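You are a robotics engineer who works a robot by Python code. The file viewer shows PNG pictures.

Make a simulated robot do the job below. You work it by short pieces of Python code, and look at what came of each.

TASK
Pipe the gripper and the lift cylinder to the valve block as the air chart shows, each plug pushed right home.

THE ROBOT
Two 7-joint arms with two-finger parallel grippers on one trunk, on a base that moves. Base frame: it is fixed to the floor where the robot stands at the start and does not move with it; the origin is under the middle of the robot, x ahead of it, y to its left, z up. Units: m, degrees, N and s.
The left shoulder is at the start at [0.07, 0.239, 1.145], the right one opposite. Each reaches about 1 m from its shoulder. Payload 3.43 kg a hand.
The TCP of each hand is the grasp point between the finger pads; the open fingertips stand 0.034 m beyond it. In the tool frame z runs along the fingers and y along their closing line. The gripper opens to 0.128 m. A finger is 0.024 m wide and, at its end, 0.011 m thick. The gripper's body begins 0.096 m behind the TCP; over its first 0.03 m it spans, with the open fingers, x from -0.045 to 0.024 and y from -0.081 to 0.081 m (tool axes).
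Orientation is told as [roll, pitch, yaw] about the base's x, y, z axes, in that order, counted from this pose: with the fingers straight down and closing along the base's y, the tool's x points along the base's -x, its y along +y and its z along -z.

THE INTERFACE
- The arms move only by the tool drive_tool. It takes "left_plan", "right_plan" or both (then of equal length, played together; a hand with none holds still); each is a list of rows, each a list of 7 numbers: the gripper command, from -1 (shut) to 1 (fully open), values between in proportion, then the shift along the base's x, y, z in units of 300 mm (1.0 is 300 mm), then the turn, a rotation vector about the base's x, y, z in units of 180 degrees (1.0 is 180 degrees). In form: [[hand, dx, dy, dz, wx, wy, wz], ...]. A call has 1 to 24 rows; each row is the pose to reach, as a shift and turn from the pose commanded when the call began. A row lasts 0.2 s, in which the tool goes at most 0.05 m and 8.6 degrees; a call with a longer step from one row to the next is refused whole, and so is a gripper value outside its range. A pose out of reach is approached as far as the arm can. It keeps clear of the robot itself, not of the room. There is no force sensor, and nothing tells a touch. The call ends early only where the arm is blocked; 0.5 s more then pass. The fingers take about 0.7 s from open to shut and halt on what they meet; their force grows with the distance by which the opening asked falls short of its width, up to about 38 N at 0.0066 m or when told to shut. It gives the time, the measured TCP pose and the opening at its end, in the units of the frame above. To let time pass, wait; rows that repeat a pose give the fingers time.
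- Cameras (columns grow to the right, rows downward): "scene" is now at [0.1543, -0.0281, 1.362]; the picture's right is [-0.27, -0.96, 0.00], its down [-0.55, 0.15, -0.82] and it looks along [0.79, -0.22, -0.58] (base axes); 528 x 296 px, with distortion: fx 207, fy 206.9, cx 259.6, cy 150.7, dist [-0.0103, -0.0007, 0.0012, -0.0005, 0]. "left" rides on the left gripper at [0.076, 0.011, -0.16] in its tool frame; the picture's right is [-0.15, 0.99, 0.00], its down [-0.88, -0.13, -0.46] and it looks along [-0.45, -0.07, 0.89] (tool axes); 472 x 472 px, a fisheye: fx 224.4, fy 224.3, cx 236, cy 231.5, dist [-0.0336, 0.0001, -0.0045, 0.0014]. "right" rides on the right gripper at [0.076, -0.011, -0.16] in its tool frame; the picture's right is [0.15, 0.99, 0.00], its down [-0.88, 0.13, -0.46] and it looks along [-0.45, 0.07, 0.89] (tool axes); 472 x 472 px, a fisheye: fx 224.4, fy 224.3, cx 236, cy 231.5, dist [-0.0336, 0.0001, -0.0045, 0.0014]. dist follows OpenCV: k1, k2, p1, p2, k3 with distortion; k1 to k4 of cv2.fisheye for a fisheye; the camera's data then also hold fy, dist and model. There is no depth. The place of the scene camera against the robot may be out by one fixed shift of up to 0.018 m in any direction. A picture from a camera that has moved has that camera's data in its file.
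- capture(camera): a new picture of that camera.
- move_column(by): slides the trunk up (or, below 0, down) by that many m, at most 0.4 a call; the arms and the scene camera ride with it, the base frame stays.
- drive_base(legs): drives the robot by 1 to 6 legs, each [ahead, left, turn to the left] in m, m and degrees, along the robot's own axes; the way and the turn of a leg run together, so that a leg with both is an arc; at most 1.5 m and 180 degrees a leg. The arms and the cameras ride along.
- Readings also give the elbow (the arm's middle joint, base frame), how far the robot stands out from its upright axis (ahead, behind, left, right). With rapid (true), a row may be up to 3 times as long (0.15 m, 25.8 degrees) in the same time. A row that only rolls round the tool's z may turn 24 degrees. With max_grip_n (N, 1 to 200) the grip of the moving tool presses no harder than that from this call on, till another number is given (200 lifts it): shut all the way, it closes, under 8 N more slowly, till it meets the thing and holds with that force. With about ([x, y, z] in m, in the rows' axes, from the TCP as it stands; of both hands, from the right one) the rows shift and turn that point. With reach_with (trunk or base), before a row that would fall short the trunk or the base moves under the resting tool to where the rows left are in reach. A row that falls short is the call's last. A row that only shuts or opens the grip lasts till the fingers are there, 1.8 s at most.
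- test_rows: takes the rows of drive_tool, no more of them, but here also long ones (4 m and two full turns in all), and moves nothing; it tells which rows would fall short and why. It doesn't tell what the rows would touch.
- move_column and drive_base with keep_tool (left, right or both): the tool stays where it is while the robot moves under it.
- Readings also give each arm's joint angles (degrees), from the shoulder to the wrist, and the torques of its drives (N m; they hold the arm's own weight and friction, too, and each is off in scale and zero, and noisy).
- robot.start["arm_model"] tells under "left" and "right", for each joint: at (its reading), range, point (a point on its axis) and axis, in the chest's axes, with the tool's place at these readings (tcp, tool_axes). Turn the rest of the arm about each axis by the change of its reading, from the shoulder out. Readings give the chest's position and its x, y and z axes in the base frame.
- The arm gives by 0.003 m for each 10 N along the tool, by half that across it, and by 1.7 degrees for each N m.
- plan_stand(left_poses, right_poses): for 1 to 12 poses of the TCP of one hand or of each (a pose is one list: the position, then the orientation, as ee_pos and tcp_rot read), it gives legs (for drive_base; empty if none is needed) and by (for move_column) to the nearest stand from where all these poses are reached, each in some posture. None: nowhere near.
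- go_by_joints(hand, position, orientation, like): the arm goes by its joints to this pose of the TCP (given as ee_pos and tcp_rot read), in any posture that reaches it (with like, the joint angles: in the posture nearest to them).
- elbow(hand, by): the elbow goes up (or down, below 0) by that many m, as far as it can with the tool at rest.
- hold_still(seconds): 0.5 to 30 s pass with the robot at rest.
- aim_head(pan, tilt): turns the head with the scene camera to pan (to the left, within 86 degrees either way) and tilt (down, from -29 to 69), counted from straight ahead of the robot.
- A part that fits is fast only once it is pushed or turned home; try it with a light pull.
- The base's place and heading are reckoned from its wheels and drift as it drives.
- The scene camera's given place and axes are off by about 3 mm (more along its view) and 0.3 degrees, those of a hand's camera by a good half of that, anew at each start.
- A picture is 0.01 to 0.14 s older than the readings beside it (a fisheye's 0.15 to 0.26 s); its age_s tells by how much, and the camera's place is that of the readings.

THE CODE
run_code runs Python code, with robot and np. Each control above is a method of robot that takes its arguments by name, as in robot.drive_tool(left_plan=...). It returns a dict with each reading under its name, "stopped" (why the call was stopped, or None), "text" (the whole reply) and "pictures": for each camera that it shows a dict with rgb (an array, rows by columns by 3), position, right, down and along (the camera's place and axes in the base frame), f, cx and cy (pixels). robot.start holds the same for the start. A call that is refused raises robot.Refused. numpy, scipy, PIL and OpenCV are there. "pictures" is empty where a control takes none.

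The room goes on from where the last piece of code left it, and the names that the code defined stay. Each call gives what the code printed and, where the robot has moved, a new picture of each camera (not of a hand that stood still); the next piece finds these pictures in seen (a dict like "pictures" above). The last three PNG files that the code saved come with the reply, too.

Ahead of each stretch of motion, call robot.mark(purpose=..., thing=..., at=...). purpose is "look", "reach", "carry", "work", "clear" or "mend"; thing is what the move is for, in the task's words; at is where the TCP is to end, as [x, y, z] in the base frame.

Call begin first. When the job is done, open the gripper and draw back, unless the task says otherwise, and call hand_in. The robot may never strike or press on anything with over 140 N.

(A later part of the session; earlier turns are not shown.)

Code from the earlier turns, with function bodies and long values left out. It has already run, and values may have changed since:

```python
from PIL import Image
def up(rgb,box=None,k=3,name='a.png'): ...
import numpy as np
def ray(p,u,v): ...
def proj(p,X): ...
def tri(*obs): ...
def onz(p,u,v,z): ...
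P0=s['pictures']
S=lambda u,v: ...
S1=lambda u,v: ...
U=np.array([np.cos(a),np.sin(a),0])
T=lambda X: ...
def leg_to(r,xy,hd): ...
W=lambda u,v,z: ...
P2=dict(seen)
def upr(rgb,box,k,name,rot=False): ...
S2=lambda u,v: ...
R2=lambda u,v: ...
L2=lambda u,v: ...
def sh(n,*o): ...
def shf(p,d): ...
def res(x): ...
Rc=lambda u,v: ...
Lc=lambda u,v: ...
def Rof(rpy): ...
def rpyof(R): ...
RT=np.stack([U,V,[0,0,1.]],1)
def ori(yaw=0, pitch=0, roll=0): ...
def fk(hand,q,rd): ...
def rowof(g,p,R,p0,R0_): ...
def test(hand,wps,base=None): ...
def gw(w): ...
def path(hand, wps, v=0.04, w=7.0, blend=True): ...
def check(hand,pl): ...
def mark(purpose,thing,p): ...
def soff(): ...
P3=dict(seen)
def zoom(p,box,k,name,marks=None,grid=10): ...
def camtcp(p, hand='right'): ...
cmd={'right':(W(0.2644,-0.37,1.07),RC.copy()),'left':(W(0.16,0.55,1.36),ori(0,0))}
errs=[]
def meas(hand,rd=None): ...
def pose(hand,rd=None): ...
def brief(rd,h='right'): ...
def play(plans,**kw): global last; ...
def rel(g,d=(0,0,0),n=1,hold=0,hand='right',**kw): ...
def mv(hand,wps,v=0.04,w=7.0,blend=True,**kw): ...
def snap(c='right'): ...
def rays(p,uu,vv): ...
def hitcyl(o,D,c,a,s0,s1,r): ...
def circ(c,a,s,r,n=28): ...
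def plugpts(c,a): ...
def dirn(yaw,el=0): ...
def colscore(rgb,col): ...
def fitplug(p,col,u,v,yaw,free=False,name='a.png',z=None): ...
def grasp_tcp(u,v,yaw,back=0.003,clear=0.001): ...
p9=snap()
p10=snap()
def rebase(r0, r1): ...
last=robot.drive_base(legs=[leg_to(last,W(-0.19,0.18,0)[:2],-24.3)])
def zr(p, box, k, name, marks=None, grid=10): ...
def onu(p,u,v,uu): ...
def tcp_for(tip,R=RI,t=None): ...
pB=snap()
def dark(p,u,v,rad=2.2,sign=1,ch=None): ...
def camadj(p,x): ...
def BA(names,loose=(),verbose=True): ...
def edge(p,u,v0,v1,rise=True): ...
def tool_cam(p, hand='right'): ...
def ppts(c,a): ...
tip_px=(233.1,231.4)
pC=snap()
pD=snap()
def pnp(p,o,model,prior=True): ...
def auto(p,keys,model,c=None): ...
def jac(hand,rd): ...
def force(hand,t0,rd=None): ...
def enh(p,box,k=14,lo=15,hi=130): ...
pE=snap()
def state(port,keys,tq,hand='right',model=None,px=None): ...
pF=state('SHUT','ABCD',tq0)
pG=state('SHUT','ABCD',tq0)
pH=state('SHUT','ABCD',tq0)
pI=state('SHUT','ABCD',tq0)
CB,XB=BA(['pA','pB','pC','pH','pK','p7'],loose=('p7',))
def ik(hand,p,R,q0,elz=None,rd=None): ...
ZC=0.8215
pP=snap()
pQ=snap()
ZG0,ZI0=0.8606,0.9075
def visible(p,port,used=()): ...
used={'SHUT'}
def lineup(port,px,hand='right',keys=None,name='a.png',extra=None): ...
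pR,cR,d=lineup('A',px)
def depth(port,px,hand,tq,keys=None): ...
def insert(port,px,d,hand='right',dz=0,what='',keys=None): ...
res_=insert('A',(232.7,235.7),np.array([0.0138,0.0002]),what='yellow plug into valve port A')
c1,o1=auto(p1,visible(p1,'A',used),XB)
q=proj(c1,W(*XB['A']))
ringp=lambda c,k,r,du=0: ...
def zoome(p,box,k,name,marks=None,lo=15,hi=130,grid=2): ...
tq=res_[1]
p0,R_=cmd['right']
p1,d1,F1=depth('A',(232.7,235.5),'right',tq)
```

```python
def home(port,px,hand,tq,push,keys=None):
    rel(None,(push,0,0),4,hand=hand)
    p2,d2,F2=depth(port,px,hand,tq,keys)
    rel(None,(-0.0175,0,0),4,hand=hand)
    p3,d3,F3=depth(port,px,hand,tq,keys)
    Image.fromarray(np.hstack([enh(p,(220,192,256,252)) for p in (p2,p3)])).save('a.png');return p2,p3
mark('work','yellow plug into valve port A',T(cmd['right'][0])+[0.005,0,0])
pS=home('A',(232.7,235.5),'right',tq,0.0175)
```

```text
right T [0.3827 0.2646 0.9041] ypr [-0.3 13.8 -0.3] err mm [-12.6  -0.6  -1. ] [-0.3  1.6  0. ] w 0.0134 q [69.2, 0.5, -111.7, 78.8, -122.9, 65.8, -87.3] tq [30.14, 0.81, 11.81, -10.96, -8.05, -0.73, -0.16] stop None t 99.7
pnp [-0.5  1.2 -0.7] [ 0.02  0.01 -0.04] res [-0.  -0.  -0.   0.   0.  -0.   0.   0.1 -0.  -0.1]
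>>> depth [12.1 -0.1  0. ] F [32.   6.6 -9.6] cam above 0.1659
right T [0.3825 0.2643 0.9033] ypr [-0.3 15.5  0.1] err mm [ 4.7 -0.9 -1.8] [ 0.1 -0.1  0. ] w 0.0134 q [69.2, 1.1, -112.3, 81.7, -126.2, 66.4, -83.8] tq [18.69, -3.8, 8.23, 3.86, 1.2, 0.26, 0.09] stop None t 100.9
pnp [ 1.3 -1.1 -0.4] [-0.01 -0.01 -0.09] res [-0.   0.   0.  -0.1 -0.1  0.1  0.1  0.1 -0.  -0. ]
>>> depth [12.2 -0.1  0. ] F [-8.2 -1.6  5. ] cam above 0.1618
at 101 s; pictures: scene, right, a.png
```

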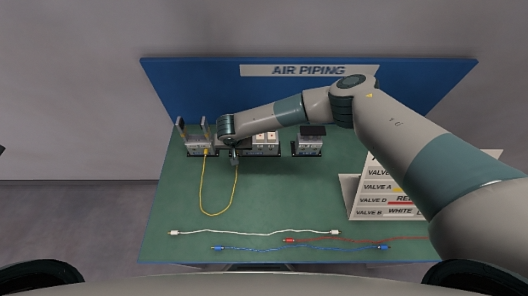

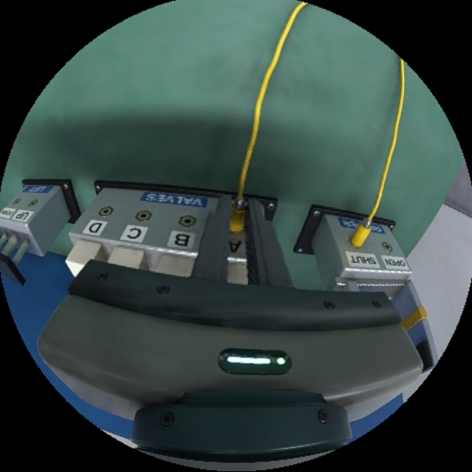

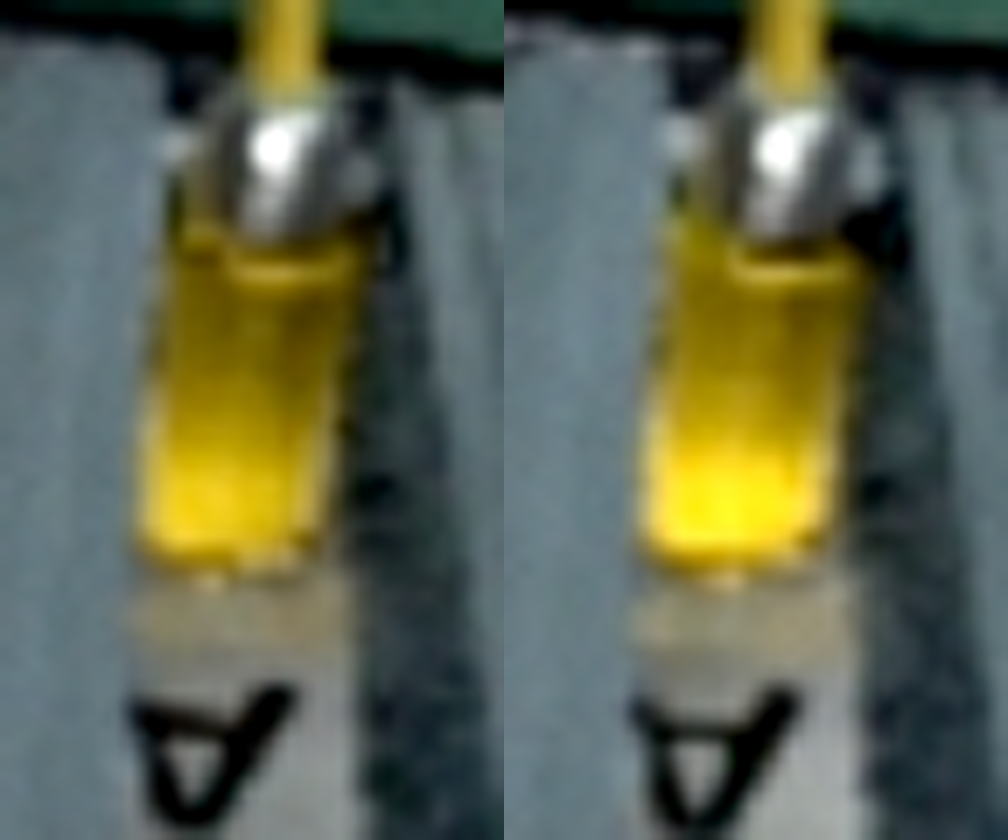

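```python
def lam(c,px,port): return np.linalg.norm(onz(c,*px,XB[port][2])-c['position'])
def tipoff(c,px,L,port):
    o,d=ray(c,*px);return (T(o+L*d)-XB[port])*1e3
import io,contextlib
def q_auto(p,keys):
    with contextlib.redirect_stdout(io.StringIO()): return auto(p,keys,XB)[0]
L1=[lam(q_auto(p,['A','B','C','D']),tip_px,'SHUT') for p in(pF,pG,pH,pI)];print(L1)
for n,p in dict(pB=pB,pC=pC,pD=pD,pE=pE,pF=pF).items(): print(n,tipoff(q_auto(p,['A','B','C','D']),tip_px,np.mean(L1),'SHUT').round(1))
px=(232.7,235.5);L2_=[lam(q_auto(p,visible(p,'A',used)),px,'A') for p in pS];print(L2_)
for n,p in dict(pR=pR,miss=res_[0][0],ent=p1).items(): print(n,tipoff(q_auto(p,visible(p,'A',used)),px,np.mean(L2_),'A').round(1))
used.add('A')
p_=T(cmd['right'][0]);R_=cmd['right'][1]
mark('clear','yellow plug in valve port A',p_+[-0.02,0,0.06])
rel(gw(0.030),(0.0045,0,0),1,1)
pT=snap();zoom(pT,(205,185,275,255),10,'a.png')
```

```text
[np.float64(0.2238949102715375), np.float64(0.22319266321289088), np.float64(0.22402863980641763), np.float64(0.22436351574383692)]
pB [-30.2   0.9  -1.6]
pC [-6.5  0.9  0.3]
pD [ 2.  -0.4  0.1]
pE [ 3.9 -0.1  0.4]
pF [11.5 -0.4  0. ]
[np.float64(0.2223333520713526), np.float64(0.222761169472063)]
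pR [-13.7   0.1  -0.3]
miss [ 0.1  0.2 -0.9]
ent [ 3.3  0.  -0. ]
right T [0.3826 0.265  0.9029] ypr [-0.3 14.8  0. ] err mm [ 0.3 -0.2 -2.2] [0.  0.6 0. ] w 0.0303 q [69.3, 1.1, -112.1, 80.9, -125.1, 66.1, -84.9] tq [20.18, -2.11, 8.24, 0.59, -0.6, 0.24, 0.06] stop None t 101.9
at 102 s; pictures: scene, right, a.png
```

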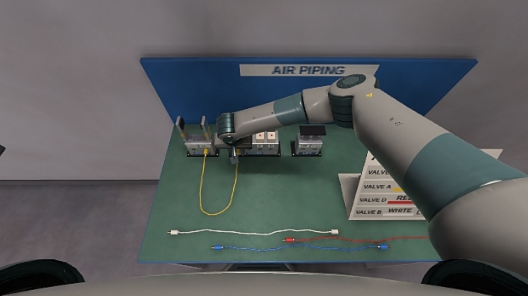

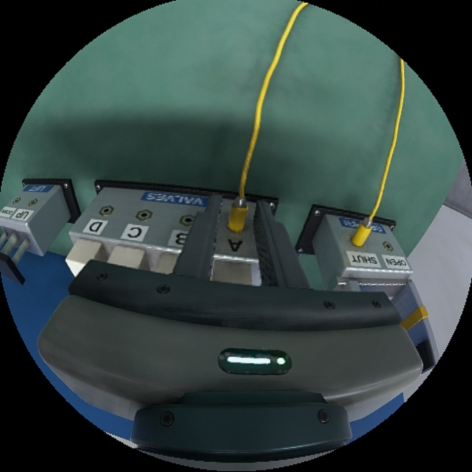

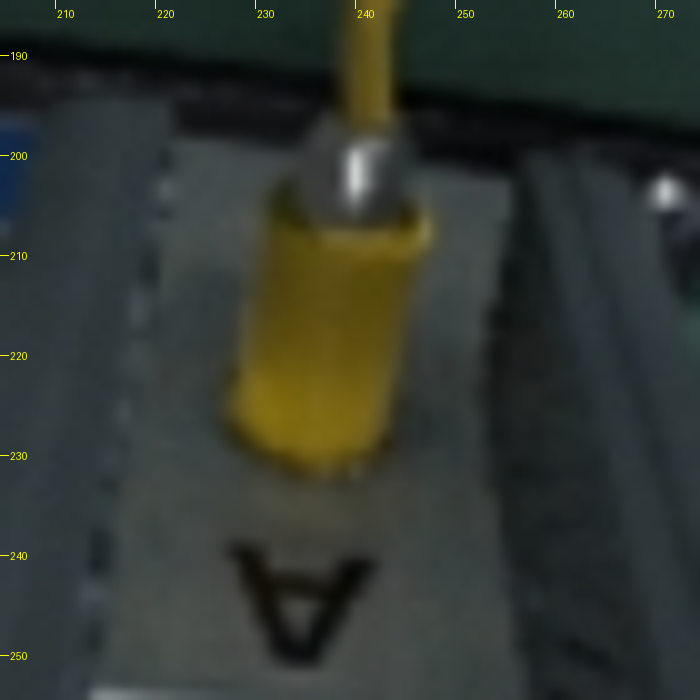

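```python
cmd['right']=(cmd['right'][0]+RT@np.array([0.0003,-0.0005,-0.0007]),cmd['right'][1]);errs.clear()
p_=T(cmd['right'][0]);R_=cmd['right'][1]
brief(last,'left');cmd['left']=meas('left')
gL,RL=grasp_tcp(0.089,0.479,90)
mark('reach','white tube, left plug',gL)
pr=path('right',[(p_+[-0.012,0,0.045],R_,None,0.025),((0.30,0.10,0.99),ori(-30,15)),((0.14,-0.06,0.99),ori(-88,15))])
pl=path('left',[((0.16,0.66,1.15),ori(30,8),0.2),((0.11,0.53,0.98),ori(78,15),gw(0.04)),(gL+[0,-0.004,0.045],RL,gw(0.036),0.025)])
if check('right',pr) and check('left',pl):
    play({'left':pl,'right':pr})
    pa=snap('left');pb=snap('right')
    fpL=fitplug(pa,'white',0.089,0.479,90,z=ZC+.0075)
    zoom(pb,(150,110,330,260),7,'b.png')
```

```text
left T [0.1164 0.6774 1.359 ] ypr [ 0.1 -0.   0.1] err mm [-0.6  3.3 -0. ] [0.1 0.  0. ] w 0.1282 q [112.0, 96.2, -79.6, 132.3, -68.9, 115.0, -139.5] tq [5.96, -7.61, 7.4, -2.18, 0.04, -0.11, 0.13] stop None t 101.9
right 15 every row is in reach
left 17 left hand would fall short: row 9, 10, 11, 12 (row 9: joint 4 at its end (1 is at the shoulder); short by 0.031 m and 7.0 degrees; another posture of the arm reaches the last pose; with reach_with the robot looks for a place from which the rows are in reach)
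at 102 s; pictures: scene
```

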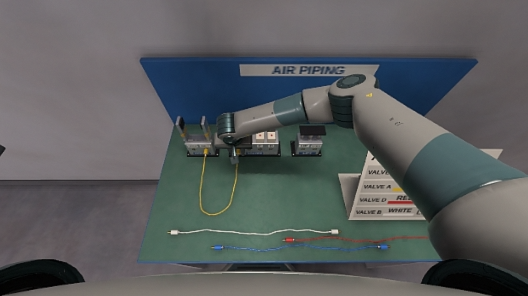

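```python
pl=path('left',[((0.23,0.67,1.15),ori(25,5),0.2),((0.17,0.55,0.97),ori(72,13),gw(0.04)),(gL+[0,-0.004,0.045],RL,gw(0.036),0.025)])
if check('right',pr) and check('left',pl):
    play({'left':pl,'right':pr})
    pa=snap('left');pb=snap('right')
    fpL=fitplug(pa,'white',0.089,0.479,90,z=ZC+.0075)
    zoom(pb,(150,110,330,260),7,'b.png')
```

```text
right 15 every row is in reach
left 19 every row is in reach
left T [0.0898 0.4616 0.9046] ypr [89.9 14.8  0.2] err mm [ 0.8 -2.5  2.7] [-0.2  0.2 -0.1] w 0.0358 q [50.9, 49.0, -111.9, 133.0, -144.1, 90.1, 6.8] tq [13.85, 7.63, 4.33, 5.39, -0.05, 0.25, 0.05] stop None t 106.8
right T [ 0.1396 -0.0592  0.9899] ypr [-87.9  14.5   0.1] err mm [-0.4  0.8 -0.1] [ 0.5 -0.1  0.1] w 0.0303 q [59.3, 43.5, -103.6, 138.4, -129.3, 99.7, 7.5] tq [12.22, 4.16, 6.02, 4.56, 0.07, 0.42, 0.07] stop None t 106.8
plug [ 85.73 479.39  91.3 ]
at 107 s; pictures: scene, right, left, a.png, b.png
```

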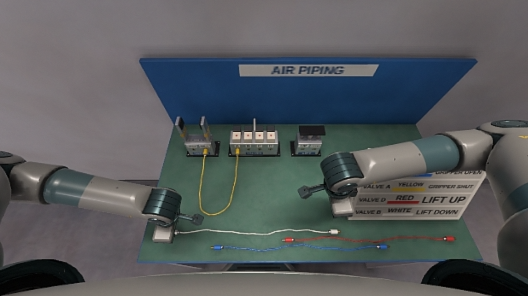

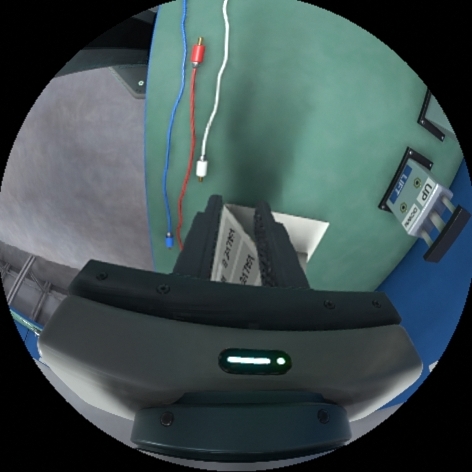

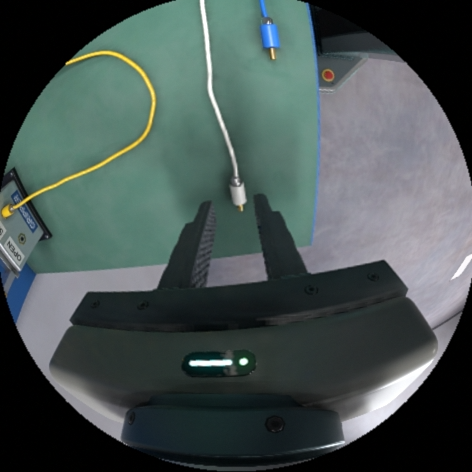

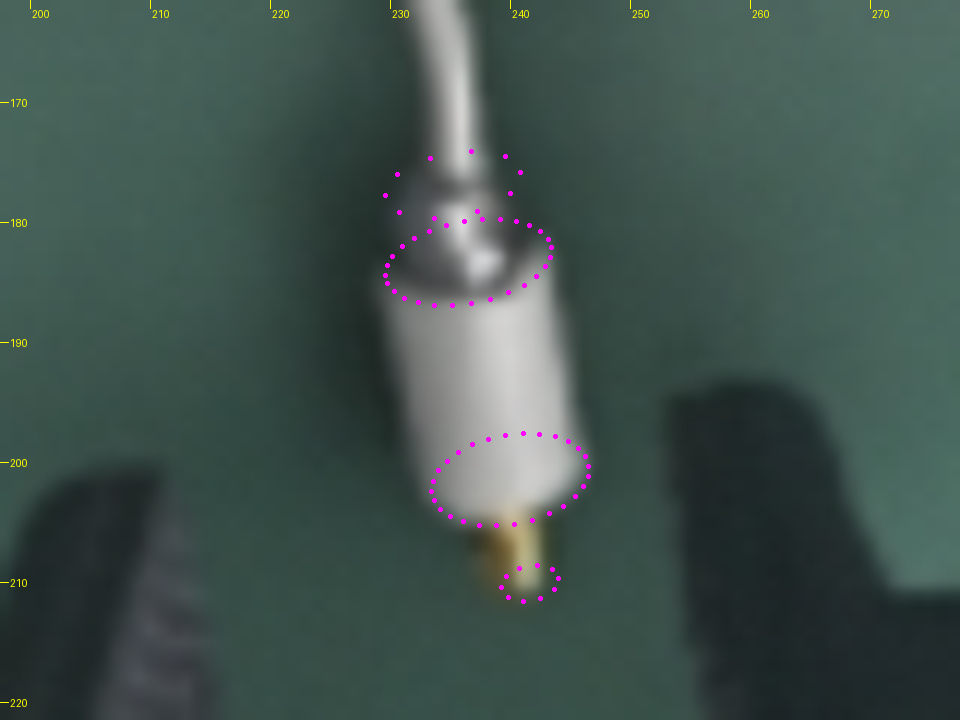

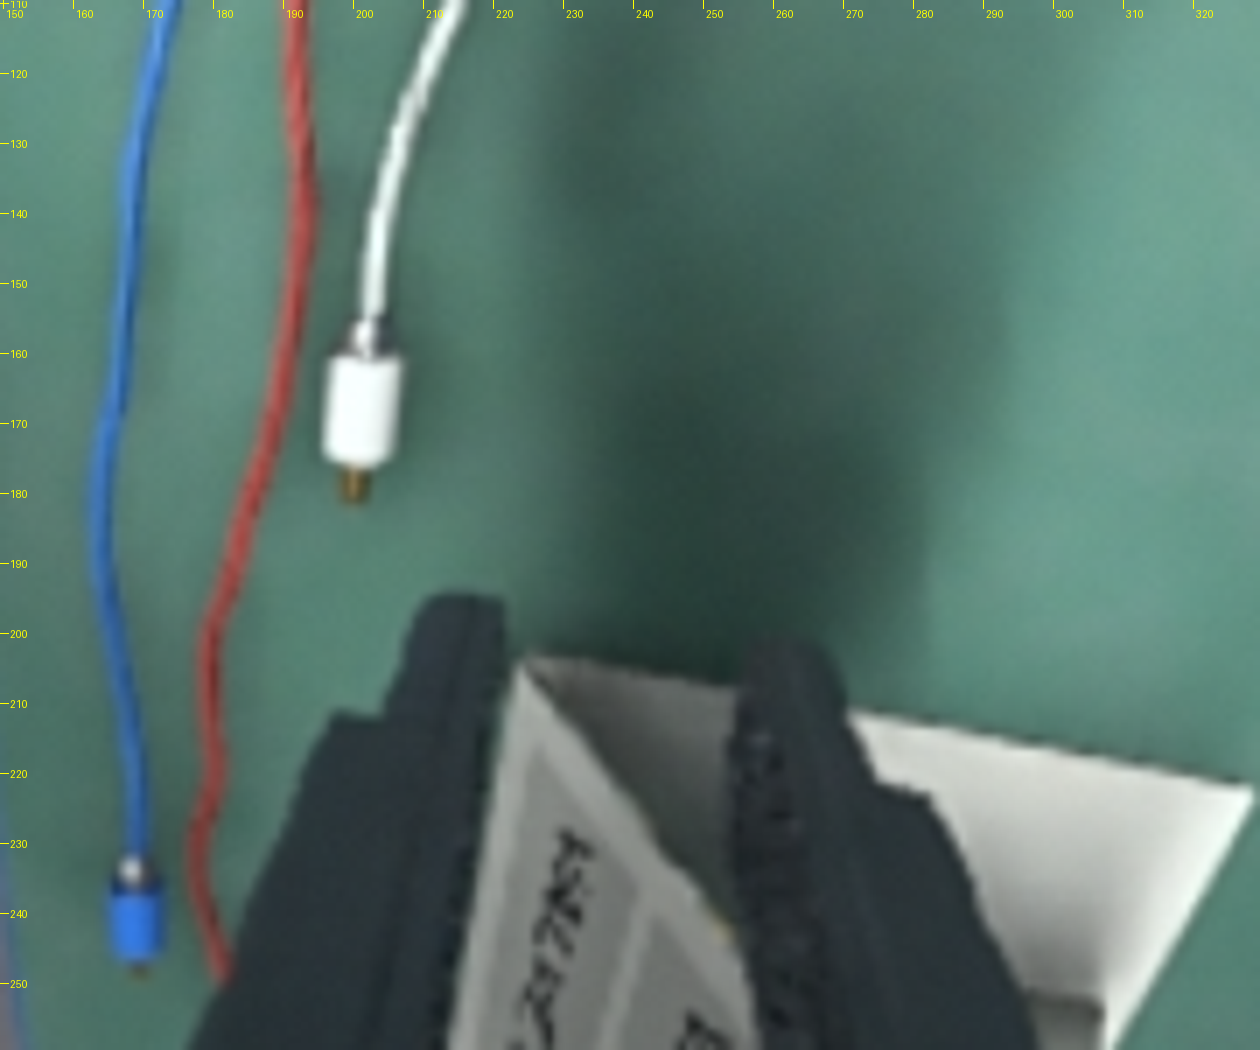

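```python
cmd['left']=(cmd['left'][0]+RT@np.array([0.0005,-0.002,0.0015]),cmd['left'][1])
gL,RL=grasp_tcp(fpL[0],fpL[1],90.5);print(gL)
mv('left',[(gL+[0,0,0.02],RL,gw(0.032),0.015),(gL,RL,gw(0.03),0.01)],blend=False)
zgl=[last['left_ee_pos'][2]];pa=snap('left');zoom(pa,(205,185,265,245),12,'a.png',grid=5)
pm,Rm=pa['meas'];print(Rm.T@(pa['position']-pm))
```

```text
[0.0858 0.4685 0.8569]
left 4 every row is in reach
left T [0.0838 0.4688 0.8581] ypr [90.4 15.   0.1] err mm [-2.   0.3  1.2] [-0.   0.1 -0.1] w 0.0299 q [46.9, 48.0, -112.7, 126.2, -147.9, 85.3, 6.1] tq [12.05, 8.8, 4.17, 5.83, -0.16, 0.08, 0.01] stop None t 108.2
[ 0.0755  0.0094 -0.1581]
at 108 s; pictures: scene, left, a.png
```

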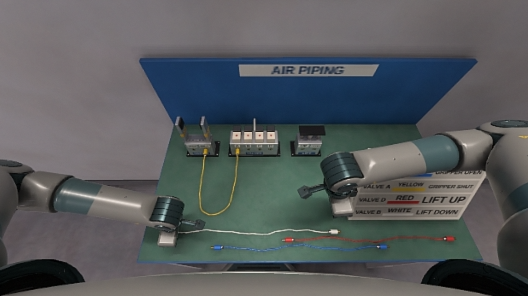

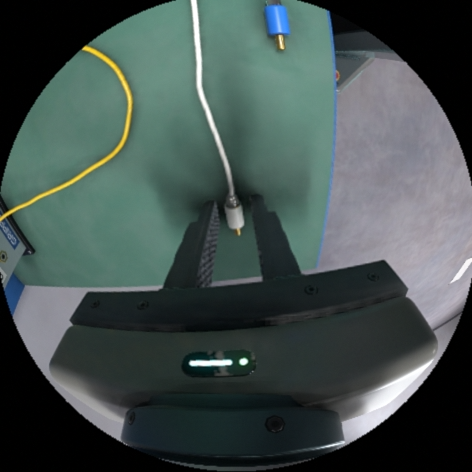

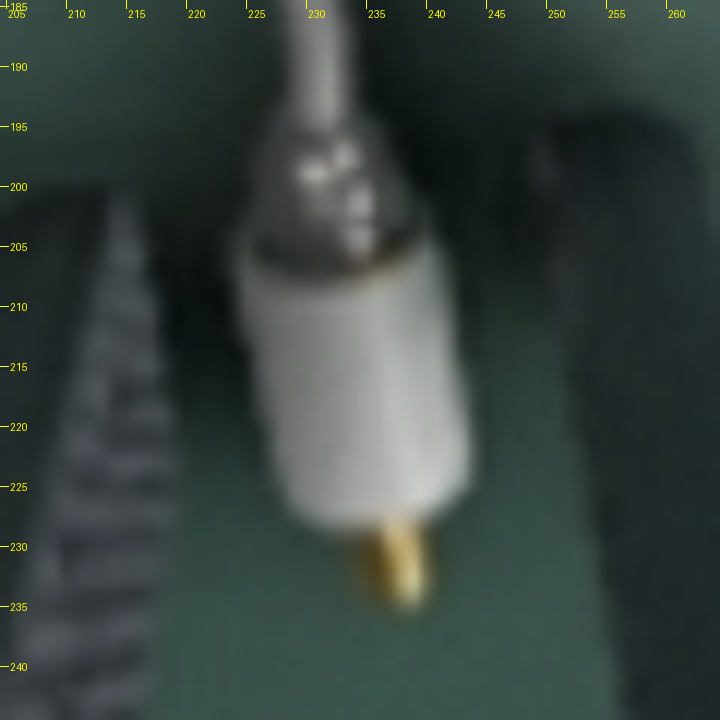

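```python
rel(-1,hand='left');zgl.append(last['left_ee_pos'][2]);paq=snap('left');print(zgl,T(pa['position']),T(paq['position']))
zg=float(np.mean(zgl));RIL=ori(0.3,15.4)
tgt=np.array([0.352,XB['B'][1],ZI0+zg-ZG0+0.0005])
mark('carry','white plug to valve port B',tgt)
mv('left',[(gL+[0.005,0,0.04],RL,None,0.02),((0.29,0.47,0.985),ori(60,15),None,0.035),((0.30,0.28,0.96),ori(15,15),None,0.035),(tgt-[0.025,0,-0.008],RIL,None,0.02),(tgt,RIL,None,0.01)])
pb=snap('left');zoom(pb,(212,200,262,262),16,'a.png',grid=5);zoom(paq,(212,200,262,262),12,'b.png',grid=5)
```

```text
left T [0.0837 0.469  0.8583] ypr [90.5 15.   0.2] err mm [-2.1  0.5  1.4] [-0.   0.2 -0. ] w 0.0135 q [47.0, 48.1, -112.7, 126.3, -147.8, 85.3, 6.0] tq [12.83, 8.62, 3.92, 5.62, 0.03, 0.16, -0.09] stop None t 108.8
[0.8581, 0.8583] [0.0754 0.3549 0.9913] [0.0755 0.3551 0.9916]
left 22 every row is in reach
left T [0.3513 0.2209 0.9048] ypr [ 0.3 15.3 -0.3] err mm [-0.7  1.6 -0.8] [-0.3  0.1  0. ] w 0.0135 q [71.6, 17.5, -116.9, 100.3, -132.9, 64.8, -78.8] tq [23.05, 0.57, 7.29, 2.32, -0.34, -0.08, 0.1] stop None t 114.4
at 114 s; pictures: scene, left, a.png, b.png
```

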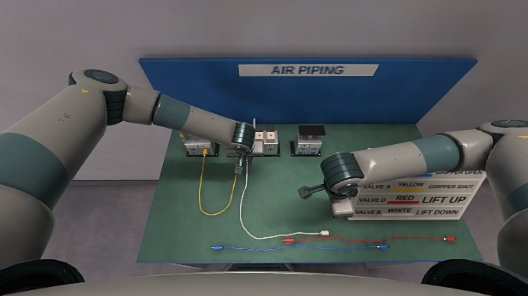

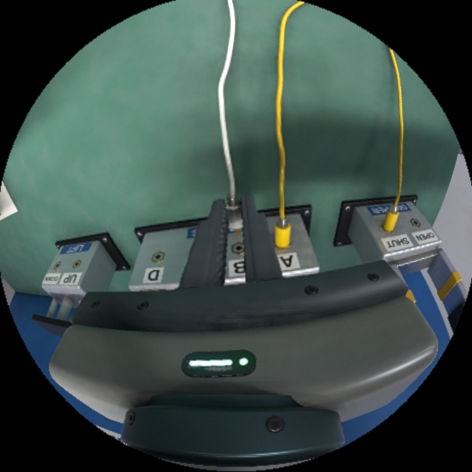

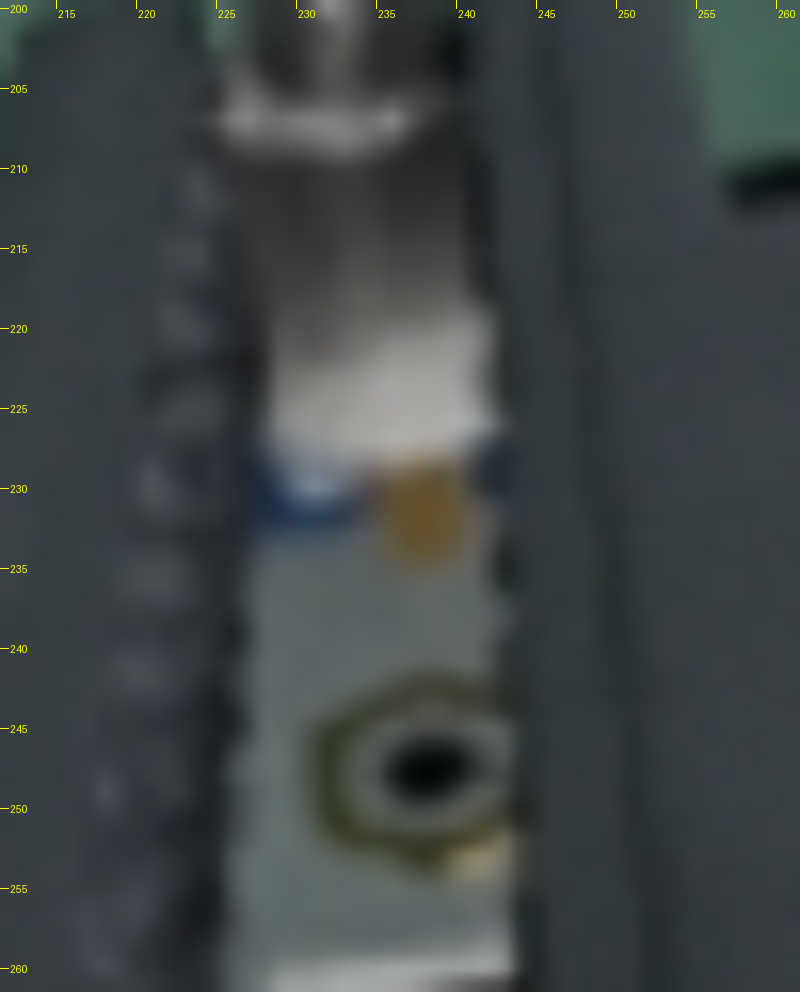

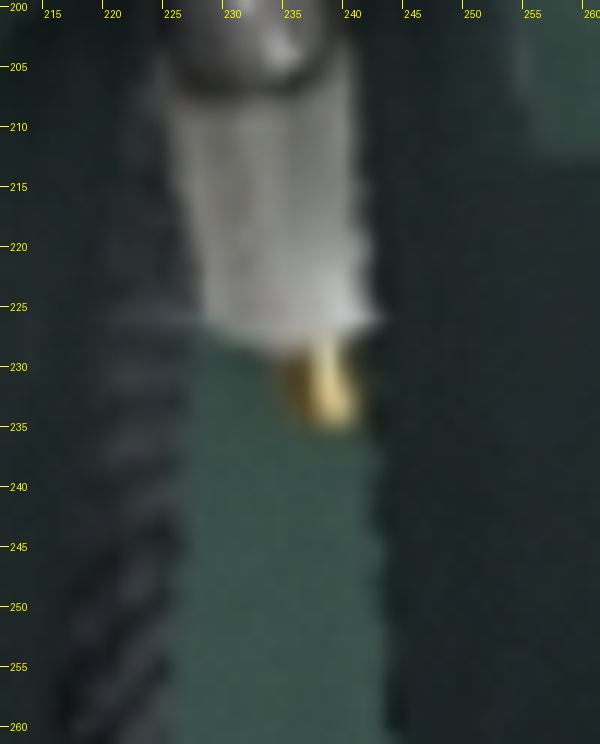

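```python
def avg(ps): 
    q=dict(ps[0]);q['rgb']=np.mean([p['rgb'] for p in ps],0).astype(np.uint8);return q
aR=avg([P0['right'],P2['right']]);aL=avg([P0['left'],P2['left'],P3['left']])
def crops(p,pts,name):
    ims=[]
    for (u,v) in pts:
        zoome(p,(u-10,v-10,u+10,v+10),14,'t.png',lo=0,hi=150,grid=5);ims.append(np.array(Image.open('t.png')))
    import os;os.remove('t.png');Image.fromarray(np.vstack([np.hstack(ims[:4]),np.hstack(ims[4:])])).save(name)
crops(aR,[(102,276),(163,289),(329,305),(376,304),(167,191),(167,212),(308,211),(302,229)],'a.png')
crops(aL,[(373,277),(311,290),(143,305),(95,304),(306,191),(305,212),(163,211),(169,229)],'b.png')
px=(238.1,233.0)
o_={k:dark(pb,*dark(pb,*proj(pb,W(*XB[k])),rad=3)) for k in('OPEN','D','UP','DOWN','B')};print(o_)
cb,f=pnp(pb,o_,XB);print((RT.T@f.x[:3]*1e3).round(1),np.degrees(RT.T@f.x[3:]).round(2),(f.fun[:-6]*.25).round(1));print(T(cb['position']),T(pb['position']),(XB['B']-T(onz(cb,*px,XB['B'][2])))*1e3,lam(cb,px,'B'))
for p in(p9,p10,pP,pQ): print(p['position'][2],p['meas'][0][2],np.degrees(np.arcsin(-p['along'][2])))
for p in(pa,paq,pb): print(p['position'][2],p['meas'][0][2],np.degrees(np.arcsin(-p['along'][2])))
```

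```text
{'OPEN': (415.06, 222.25), 'D': (157.56, 256.35), 'UP': (76.25, 263.69), 'DOWN': (56.97, 265.05), 'B': (238.34, 247.7)}
[ 1.1  1.4 -2.5] [0.1  0.02 0.27] [ 0.   0.  -0.1  0.1  0.1 -0.   0.1  0.  -0.  -0.1]
[0.2372 0.2337 1.0363] [0.2361 0.2323 1.0388] [20.6889 -2.3801  0.    ] 0.22039804149206763
0.9952 0.8606 48.331172601091936
0.9936 0.8607 47.9362620412605
0.993 0.8569 48.48653684048936
0.9905 0.8567 47.97048200364886
0.9913 0.8581 48.013288871365084
0.9916 0.8583 48.04755996737447
1.0388 0.9048 47.48496248778585
at 114 s; pictures: a.png, b.png
```

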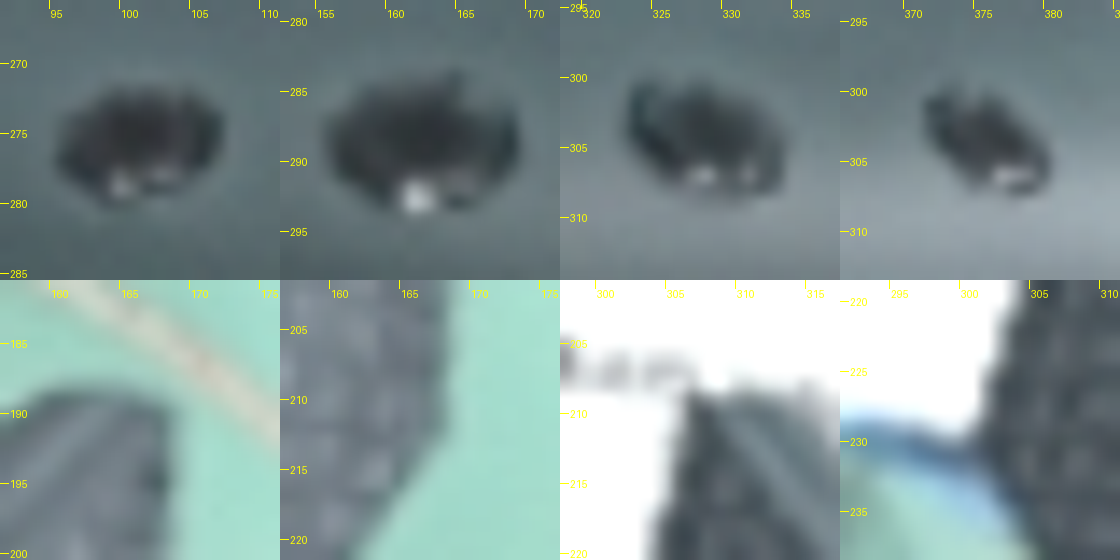

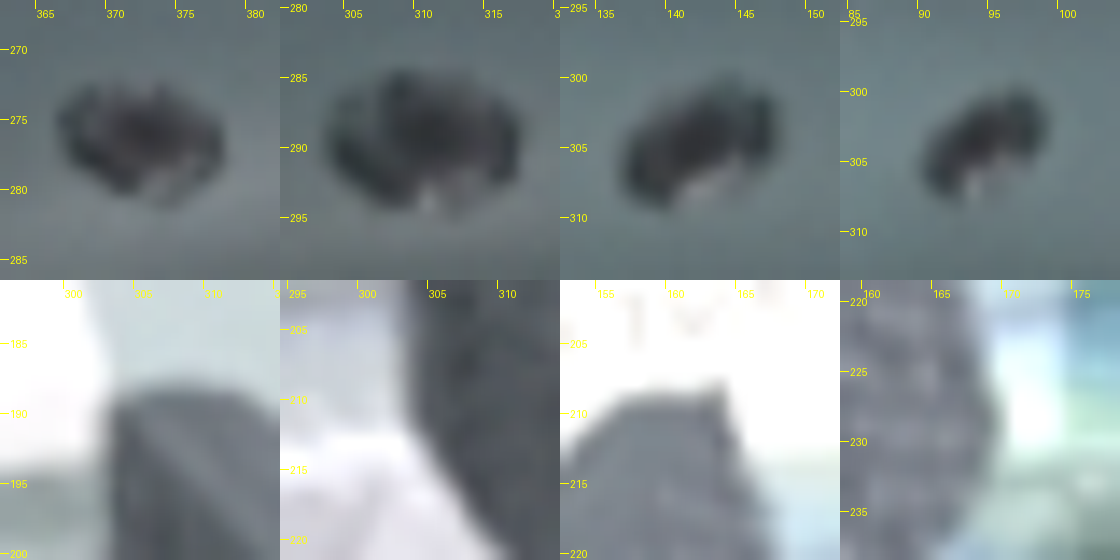

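```python
def lam_for(hand,zg,px):
    el=np.radians(48.0)-(px[1]-231.5)/224.3
    return (0.1627+zg-0.8568)/np.sin(el)-(0.0014 if hand=='left' else 0)
def look(port,px,L,hand,keys=None,bore=True,name='a.png',p=None):
    p=p or snap(hand);keys=keys or visible(p,port,used)
    o={k:dark(p,*dark(p,*proj(p,W(*XB[k])),rad=3)) for k in keys};c,f=pnp(p,o,XB)
    o={k:dark(p,*dark(p,*proj(c,W(*XB[k])),rad=2.6)) for k in keys};c,f=pnp(p,o,XB)
    d=tipoff(c,px,L,port);q=proj(c,W(*XB[port]))
    print(keys,'res',np.abs(f.fun[:-6]*.25).max().round(2),'tip-port mm',d.round(2),'bore px',q.round(1))
    if name: zoome(p,(218,218,252,256),24,name,[px]+list(ringp(c,port,0.003)),grid=5)
    return p,c,d/1e3
L=lam_for('left',zg,px);print(L)
_,_,d=look('B',px,L,'left',keys=['OPEN','D','UP','DOWN','B'],p=pb,name=None)
p0,R_=cmd['left'];dd=np.array([-d[0]-0.005,-d[1],-d[2]+0.0003])
play({'left':[(-1,p0+RT@(dd*[k,1,1]),R_) for k in (.5,.85,1)]})
pc,cc,d=look('B',px,L,'left',keys=['OPEN','D','UP','DOWN'])
```

```text
0.2207610150375741
['OPEN', 'D', 'UP', 'DOWN', 'B'] res 0.14 tip-port mm [-20.44   2.35  -0.27] bore px [238.3 247.6]
left T [0.3672 0.2186 0.9049] ypr [ 0.3 15.3 -0.2] err mm [-0.3  1.6 -1.3] [-0.2  0.1  0. ] w 0.0135 q [72.0, 16.8, -116.5, 97.6, -131.2, 63.7, -81.0] tq [24.04, 0.27, 8.25, 1.1, -0.54, -0.24, 0.0] stop None t 115.4
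['OPEN', 'D', 'UP', 'DOWN'] res 0.07 tip-port mm [-6.65  0.54  0.29] bore px [238.4 237.7]
at 115 s; pictures: scene, left, a.png
```

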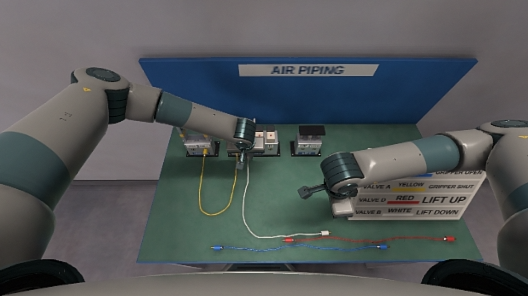

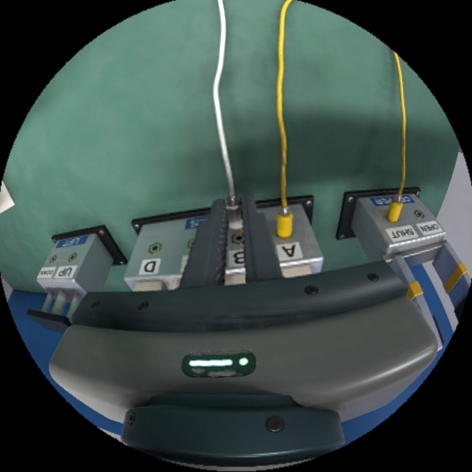

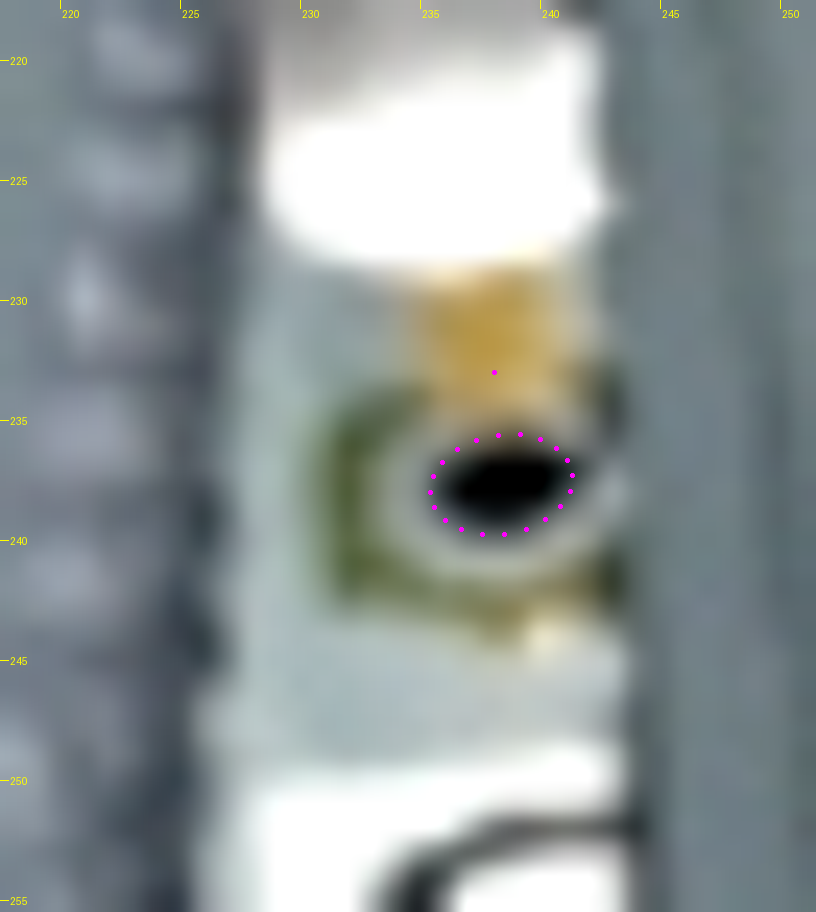

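```python
def plug_in(port,px,L,d,hand,what,keys=None,zaim=0.0003):
    tq=np.array(last[hand+'_joint torques']);p0,R_=cmd[hand];dy=-d[1];dz=zaim-d[2];x0=-d[0]
    mark('work',what,T(p0)+[x0+0.012,dy,dz])
    play({hand:[(-1,p0+RT@np.array([x,dy,dz]),R_) for x in (x0*.4,x0*.75,x0+.0005,x0+.003,x0+.006)]})
    p1,c1,d1=look(port,px,L,hand,keys);F=force(hand,tq);print('F',F)
    if d1[0]<0.0015: print('NOT ENTERED');return False,tq
    return seat(port,px,L,hand,tq,keys),tq
def seat(port,px,L,hand,tq,keys=None,push=0.0165):
    rel(None,(push,0,0),4,hand=hand)
    p2,c2,d2=look(port,px,L,hand,keys,name=None);print('>>> pushed F',force(hand,tq),'lam',round(lam(c2,px,port),4))
    rel(None,(-0.0172,0,0),4,hand=hand)
    p3,c3,d3=look(port,px,L,hand,keys,name=None);print('>>> pulled F',force(hand,tq),'lam',round(lam(c3,px,port),4))
    Image.fromarray(np.hstack([enh(p,(218,192,254,252),hi=170) for p in (p2,p3)])).save('a.png')
    e2=T(onz(c2,*px,XB[port][2]))[0]-XB[port][0];e3=T(onz(c3,*px,XB[port][2]))[0]-XB[port][0];print('depth pushed, pulled',round(e2*1e3,1),round(e3*1e3,1))
    return e3>0.0108 and e2-e3<0.0007
ok,tq=plug_in('B',px,L,d,'left','white plug into valve port B',keys=['OPEN','D','UP','DOWN']);print(ok)
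```

```text
left T [0.3769 0.2184 0.9039] ypr [ 0.4 15.  -0.1] err mm [-3.2  1.9 -2.3] [-0.1  0.4  0.1] w 0.0135 q [72.2, 16.4, -116.3, 95.3, -129.4, 62.6, -83.1] tq [28.34, -0.4, 9.61, -0.35, -1.34, -0.43, -0.04] stop None t 116.7
['OPEN', 'D', 'UP', 'DOWN'] res 0.08 tip-port mm [ 3.55 -0.05 -0.98] bore px [237.7 231. ]
F [ 3.3 -0.9  2.4]
left T [0.3863 0.218  0.9046] ypr [ 0.4 13.9  0.1] err mm [-10.3   1.5  -1.6] [0.1 1.5 0.1] w 0.0135 q [72.6, 15.9, -116.0, 92.7, -126.8, 61.5, -86.0] tq [34.51, 1.71, 11.77, -6.13, -4.03, -0.44, -0.09] stop None t 117.8
['OPEN', 'D', 'UP', 'DOWN'] res 0.07 tip-port mm [13.24  0.18 -0.87] bore px [236.2 223.2]
>>> pushed F [16.6 -1.5 -0.4] lam 0.2196
left T [0.3836 0.2189 0.9031] ypr [ 0.5 15.7  0. ] err mm [ 4.2  2.4 -3.1] [ 0.  -0.3  0.2] w 0.0135 q [72.2, 16.3, -116.2, 95.2, -130.5, 62.8, -82.7] tq [21.38, -1.43, 7.48, 6.55, 1.48, -0.45, -0.06] stop None t 119.2
['OPEN', 'D', 'UP', 'DOWN'] res 0.11 tip-port mm [12.51  0.23 -0.61] bore px [236.2 223.9]
>>> pulled F [-11.7   0.5   6.9] lam 0.2199
depth pushed, pulled 12.5 11.9
True
at 119 s; pictures: scene, left, a.png
```

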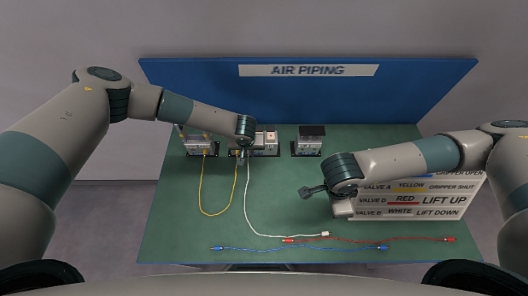

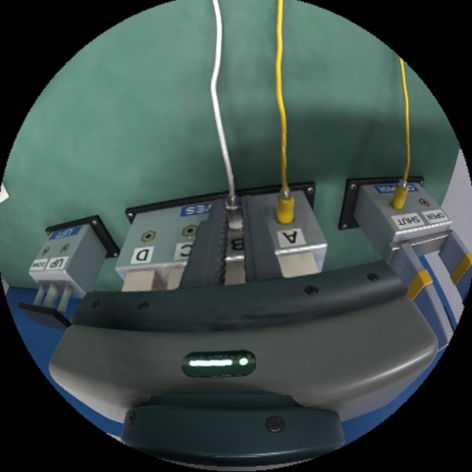

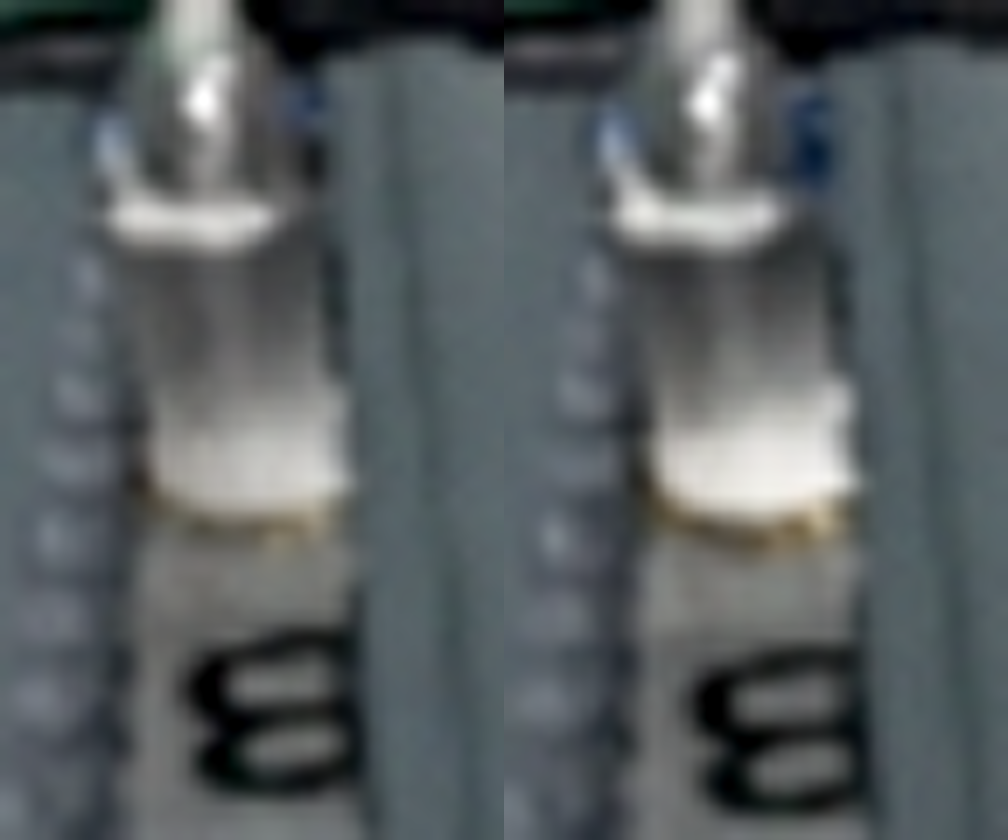

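```python
keys=['OPEN','D','UP','DOWN']
mark('work','white plug into valve port B',T(cmd['left'][0])+[0.004,0,0])
rel(None,(0.022,0,-0.0005),4,hand='left')
p2,c2,d2=look('B',px,L,'left',keys,name=None);print('F',force('left',tq),T(onz(c2,*px,XB['B'][2]))-XB['B'])
rel(None,(-0.0235,0,0),4,hand='left')
p3,c3,d3=look('B',px,L,'left',keys,name=None);print('F',force('left',tq),T(onz(c3,*px,XB['B'][2]))-XB['B'])
Image.fromarray(np.hstack([enh(p,(218,192,254,252),hi=170) for p in (p2,p3)])).save('a.png')
```

```text
left T [0.386  0.218  0.9046] ypr [ 0.4 13.8  0.3] err mm [-15.4   1.6  -1.1] [0.3 1.6 0.1] w 0.0135 q [72.5, 15.6, -115.9, 91.9, -126.1, 61.5, -86.7] tq [36.57, 2.04, 13.25, -9.48, -5.42, -1.44, -0.02] stop None t 120.3
['OPEN', 'D', 'UP', 'DOWN'] res 0.06 tip-port mm [13.28  0.06 -0.96] bore px [236.3 223.2]
F [25.1 -4.6 -5.7] [0.0124 0.0001 0.    ]
left T [0.3823 0.2177 0.9037] ypr [ 0.6 15.7  0.1] err mm [ 4.4  1.3 -2. ] [ 0.1 -0.3  0.3] w 0.0135 q [72.1, 16.3, -116.2, 95.5, -130.8, 63.2, -82.3] tq [21.6, -2.77, 8.12, 7.08, 1.45, -0.81, -0.15] stop None t 121.7
['OPEN', 'D', 'UP', 'DOWN'] res 0.11 tip-port mm [11.01  0.26 -0.8 ] bore px [236.5 225.2]
F [-12.   -1.    7.5] [0.0103 0.0003 0.    ]
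at 122 s; pictures: scene, a.png
```

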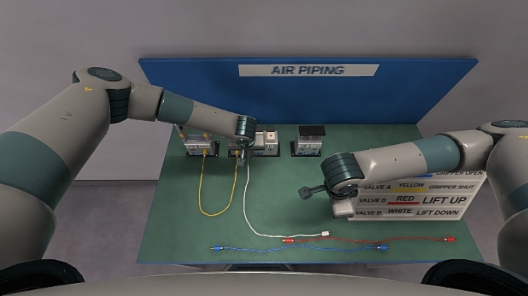

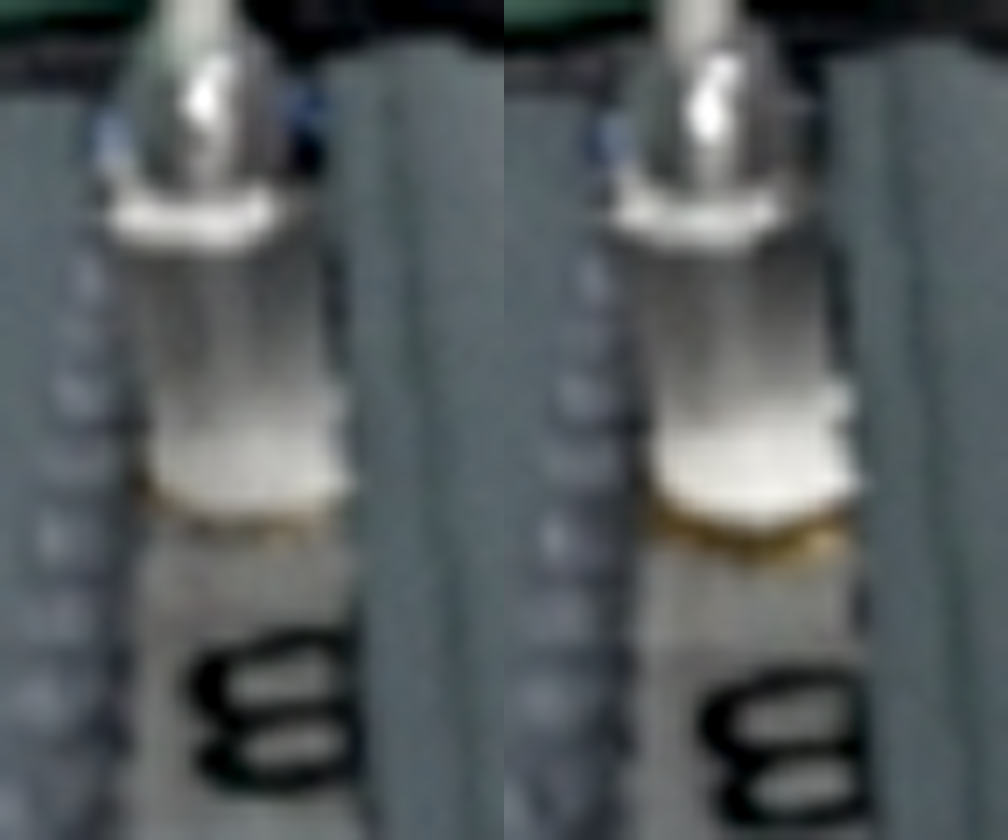

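```python
rel(None,(0.0205,0,0),4,hand='left')
p2,c2,d2=look('B',px,L,'left',keys,name=None);print('F',force('left',tq),T(onz(c2,*px,XB['B'][2]))-XB['B'])
rel(None,(-0.0155,0,0),4,hand='left')
p3,c3,d3=look('B',px,L,'left',keys,name=None);print('F',force('left',tq),T(onz(c3,*px,XB['B'][2]))-XB['B'])
Image.fromarray(np.hstack([enh(p,(218,192,254,252),hi=170) for p in (p2,p3)])).save('a.png')
```

```text
left T [0.3857 0.2173 0.9041] ypr [ 0.3 14.1  0.2] err mm [-12.7   0.8  -1.6] [0.2 1.3 0.1] w 0.0135 q [73.0, 15.5, -116.6, 92.4, -126.3, 61.2, -85.8] tq [35.27, 0.16, 13.17, -6.81, -4.39, -1.14, -0.1] stop None t 122.9
['OPEN', 'D', 'UP', 'DOWN'] res 0.04 tip-port mm [13.34  0.05 -1.04] bore px [236.3 223.2]
F [18.7 -4.1 -1.1] [0.0124 0.0001 0.    ]
left T [0.3856 0.2176 0.9038] ypr [ 0.6 15.6  0.2] err mm [ 2.7  1.1 -1.9] [ 0.2 -0.2  0.3] w 0.0135 q [72.6, 15.9, -116.8, 94.5, -129.6, 62.3, -82.9] tq [22.25, -3.46, 7.68, 5.28, 0.52, -0.9, 0.05] stop None t 124.0
['OPEN', 'D', 'UP', 'DOWN'] res 0.05 tip-port mm [13.25  0.13 -0.8 ] bore px [236.3 223.4]
F [-7.2 -1.9  3.5] [0.0125 0.0002 0.    ]
at 124 s; pictures: scene, left, a.png
```

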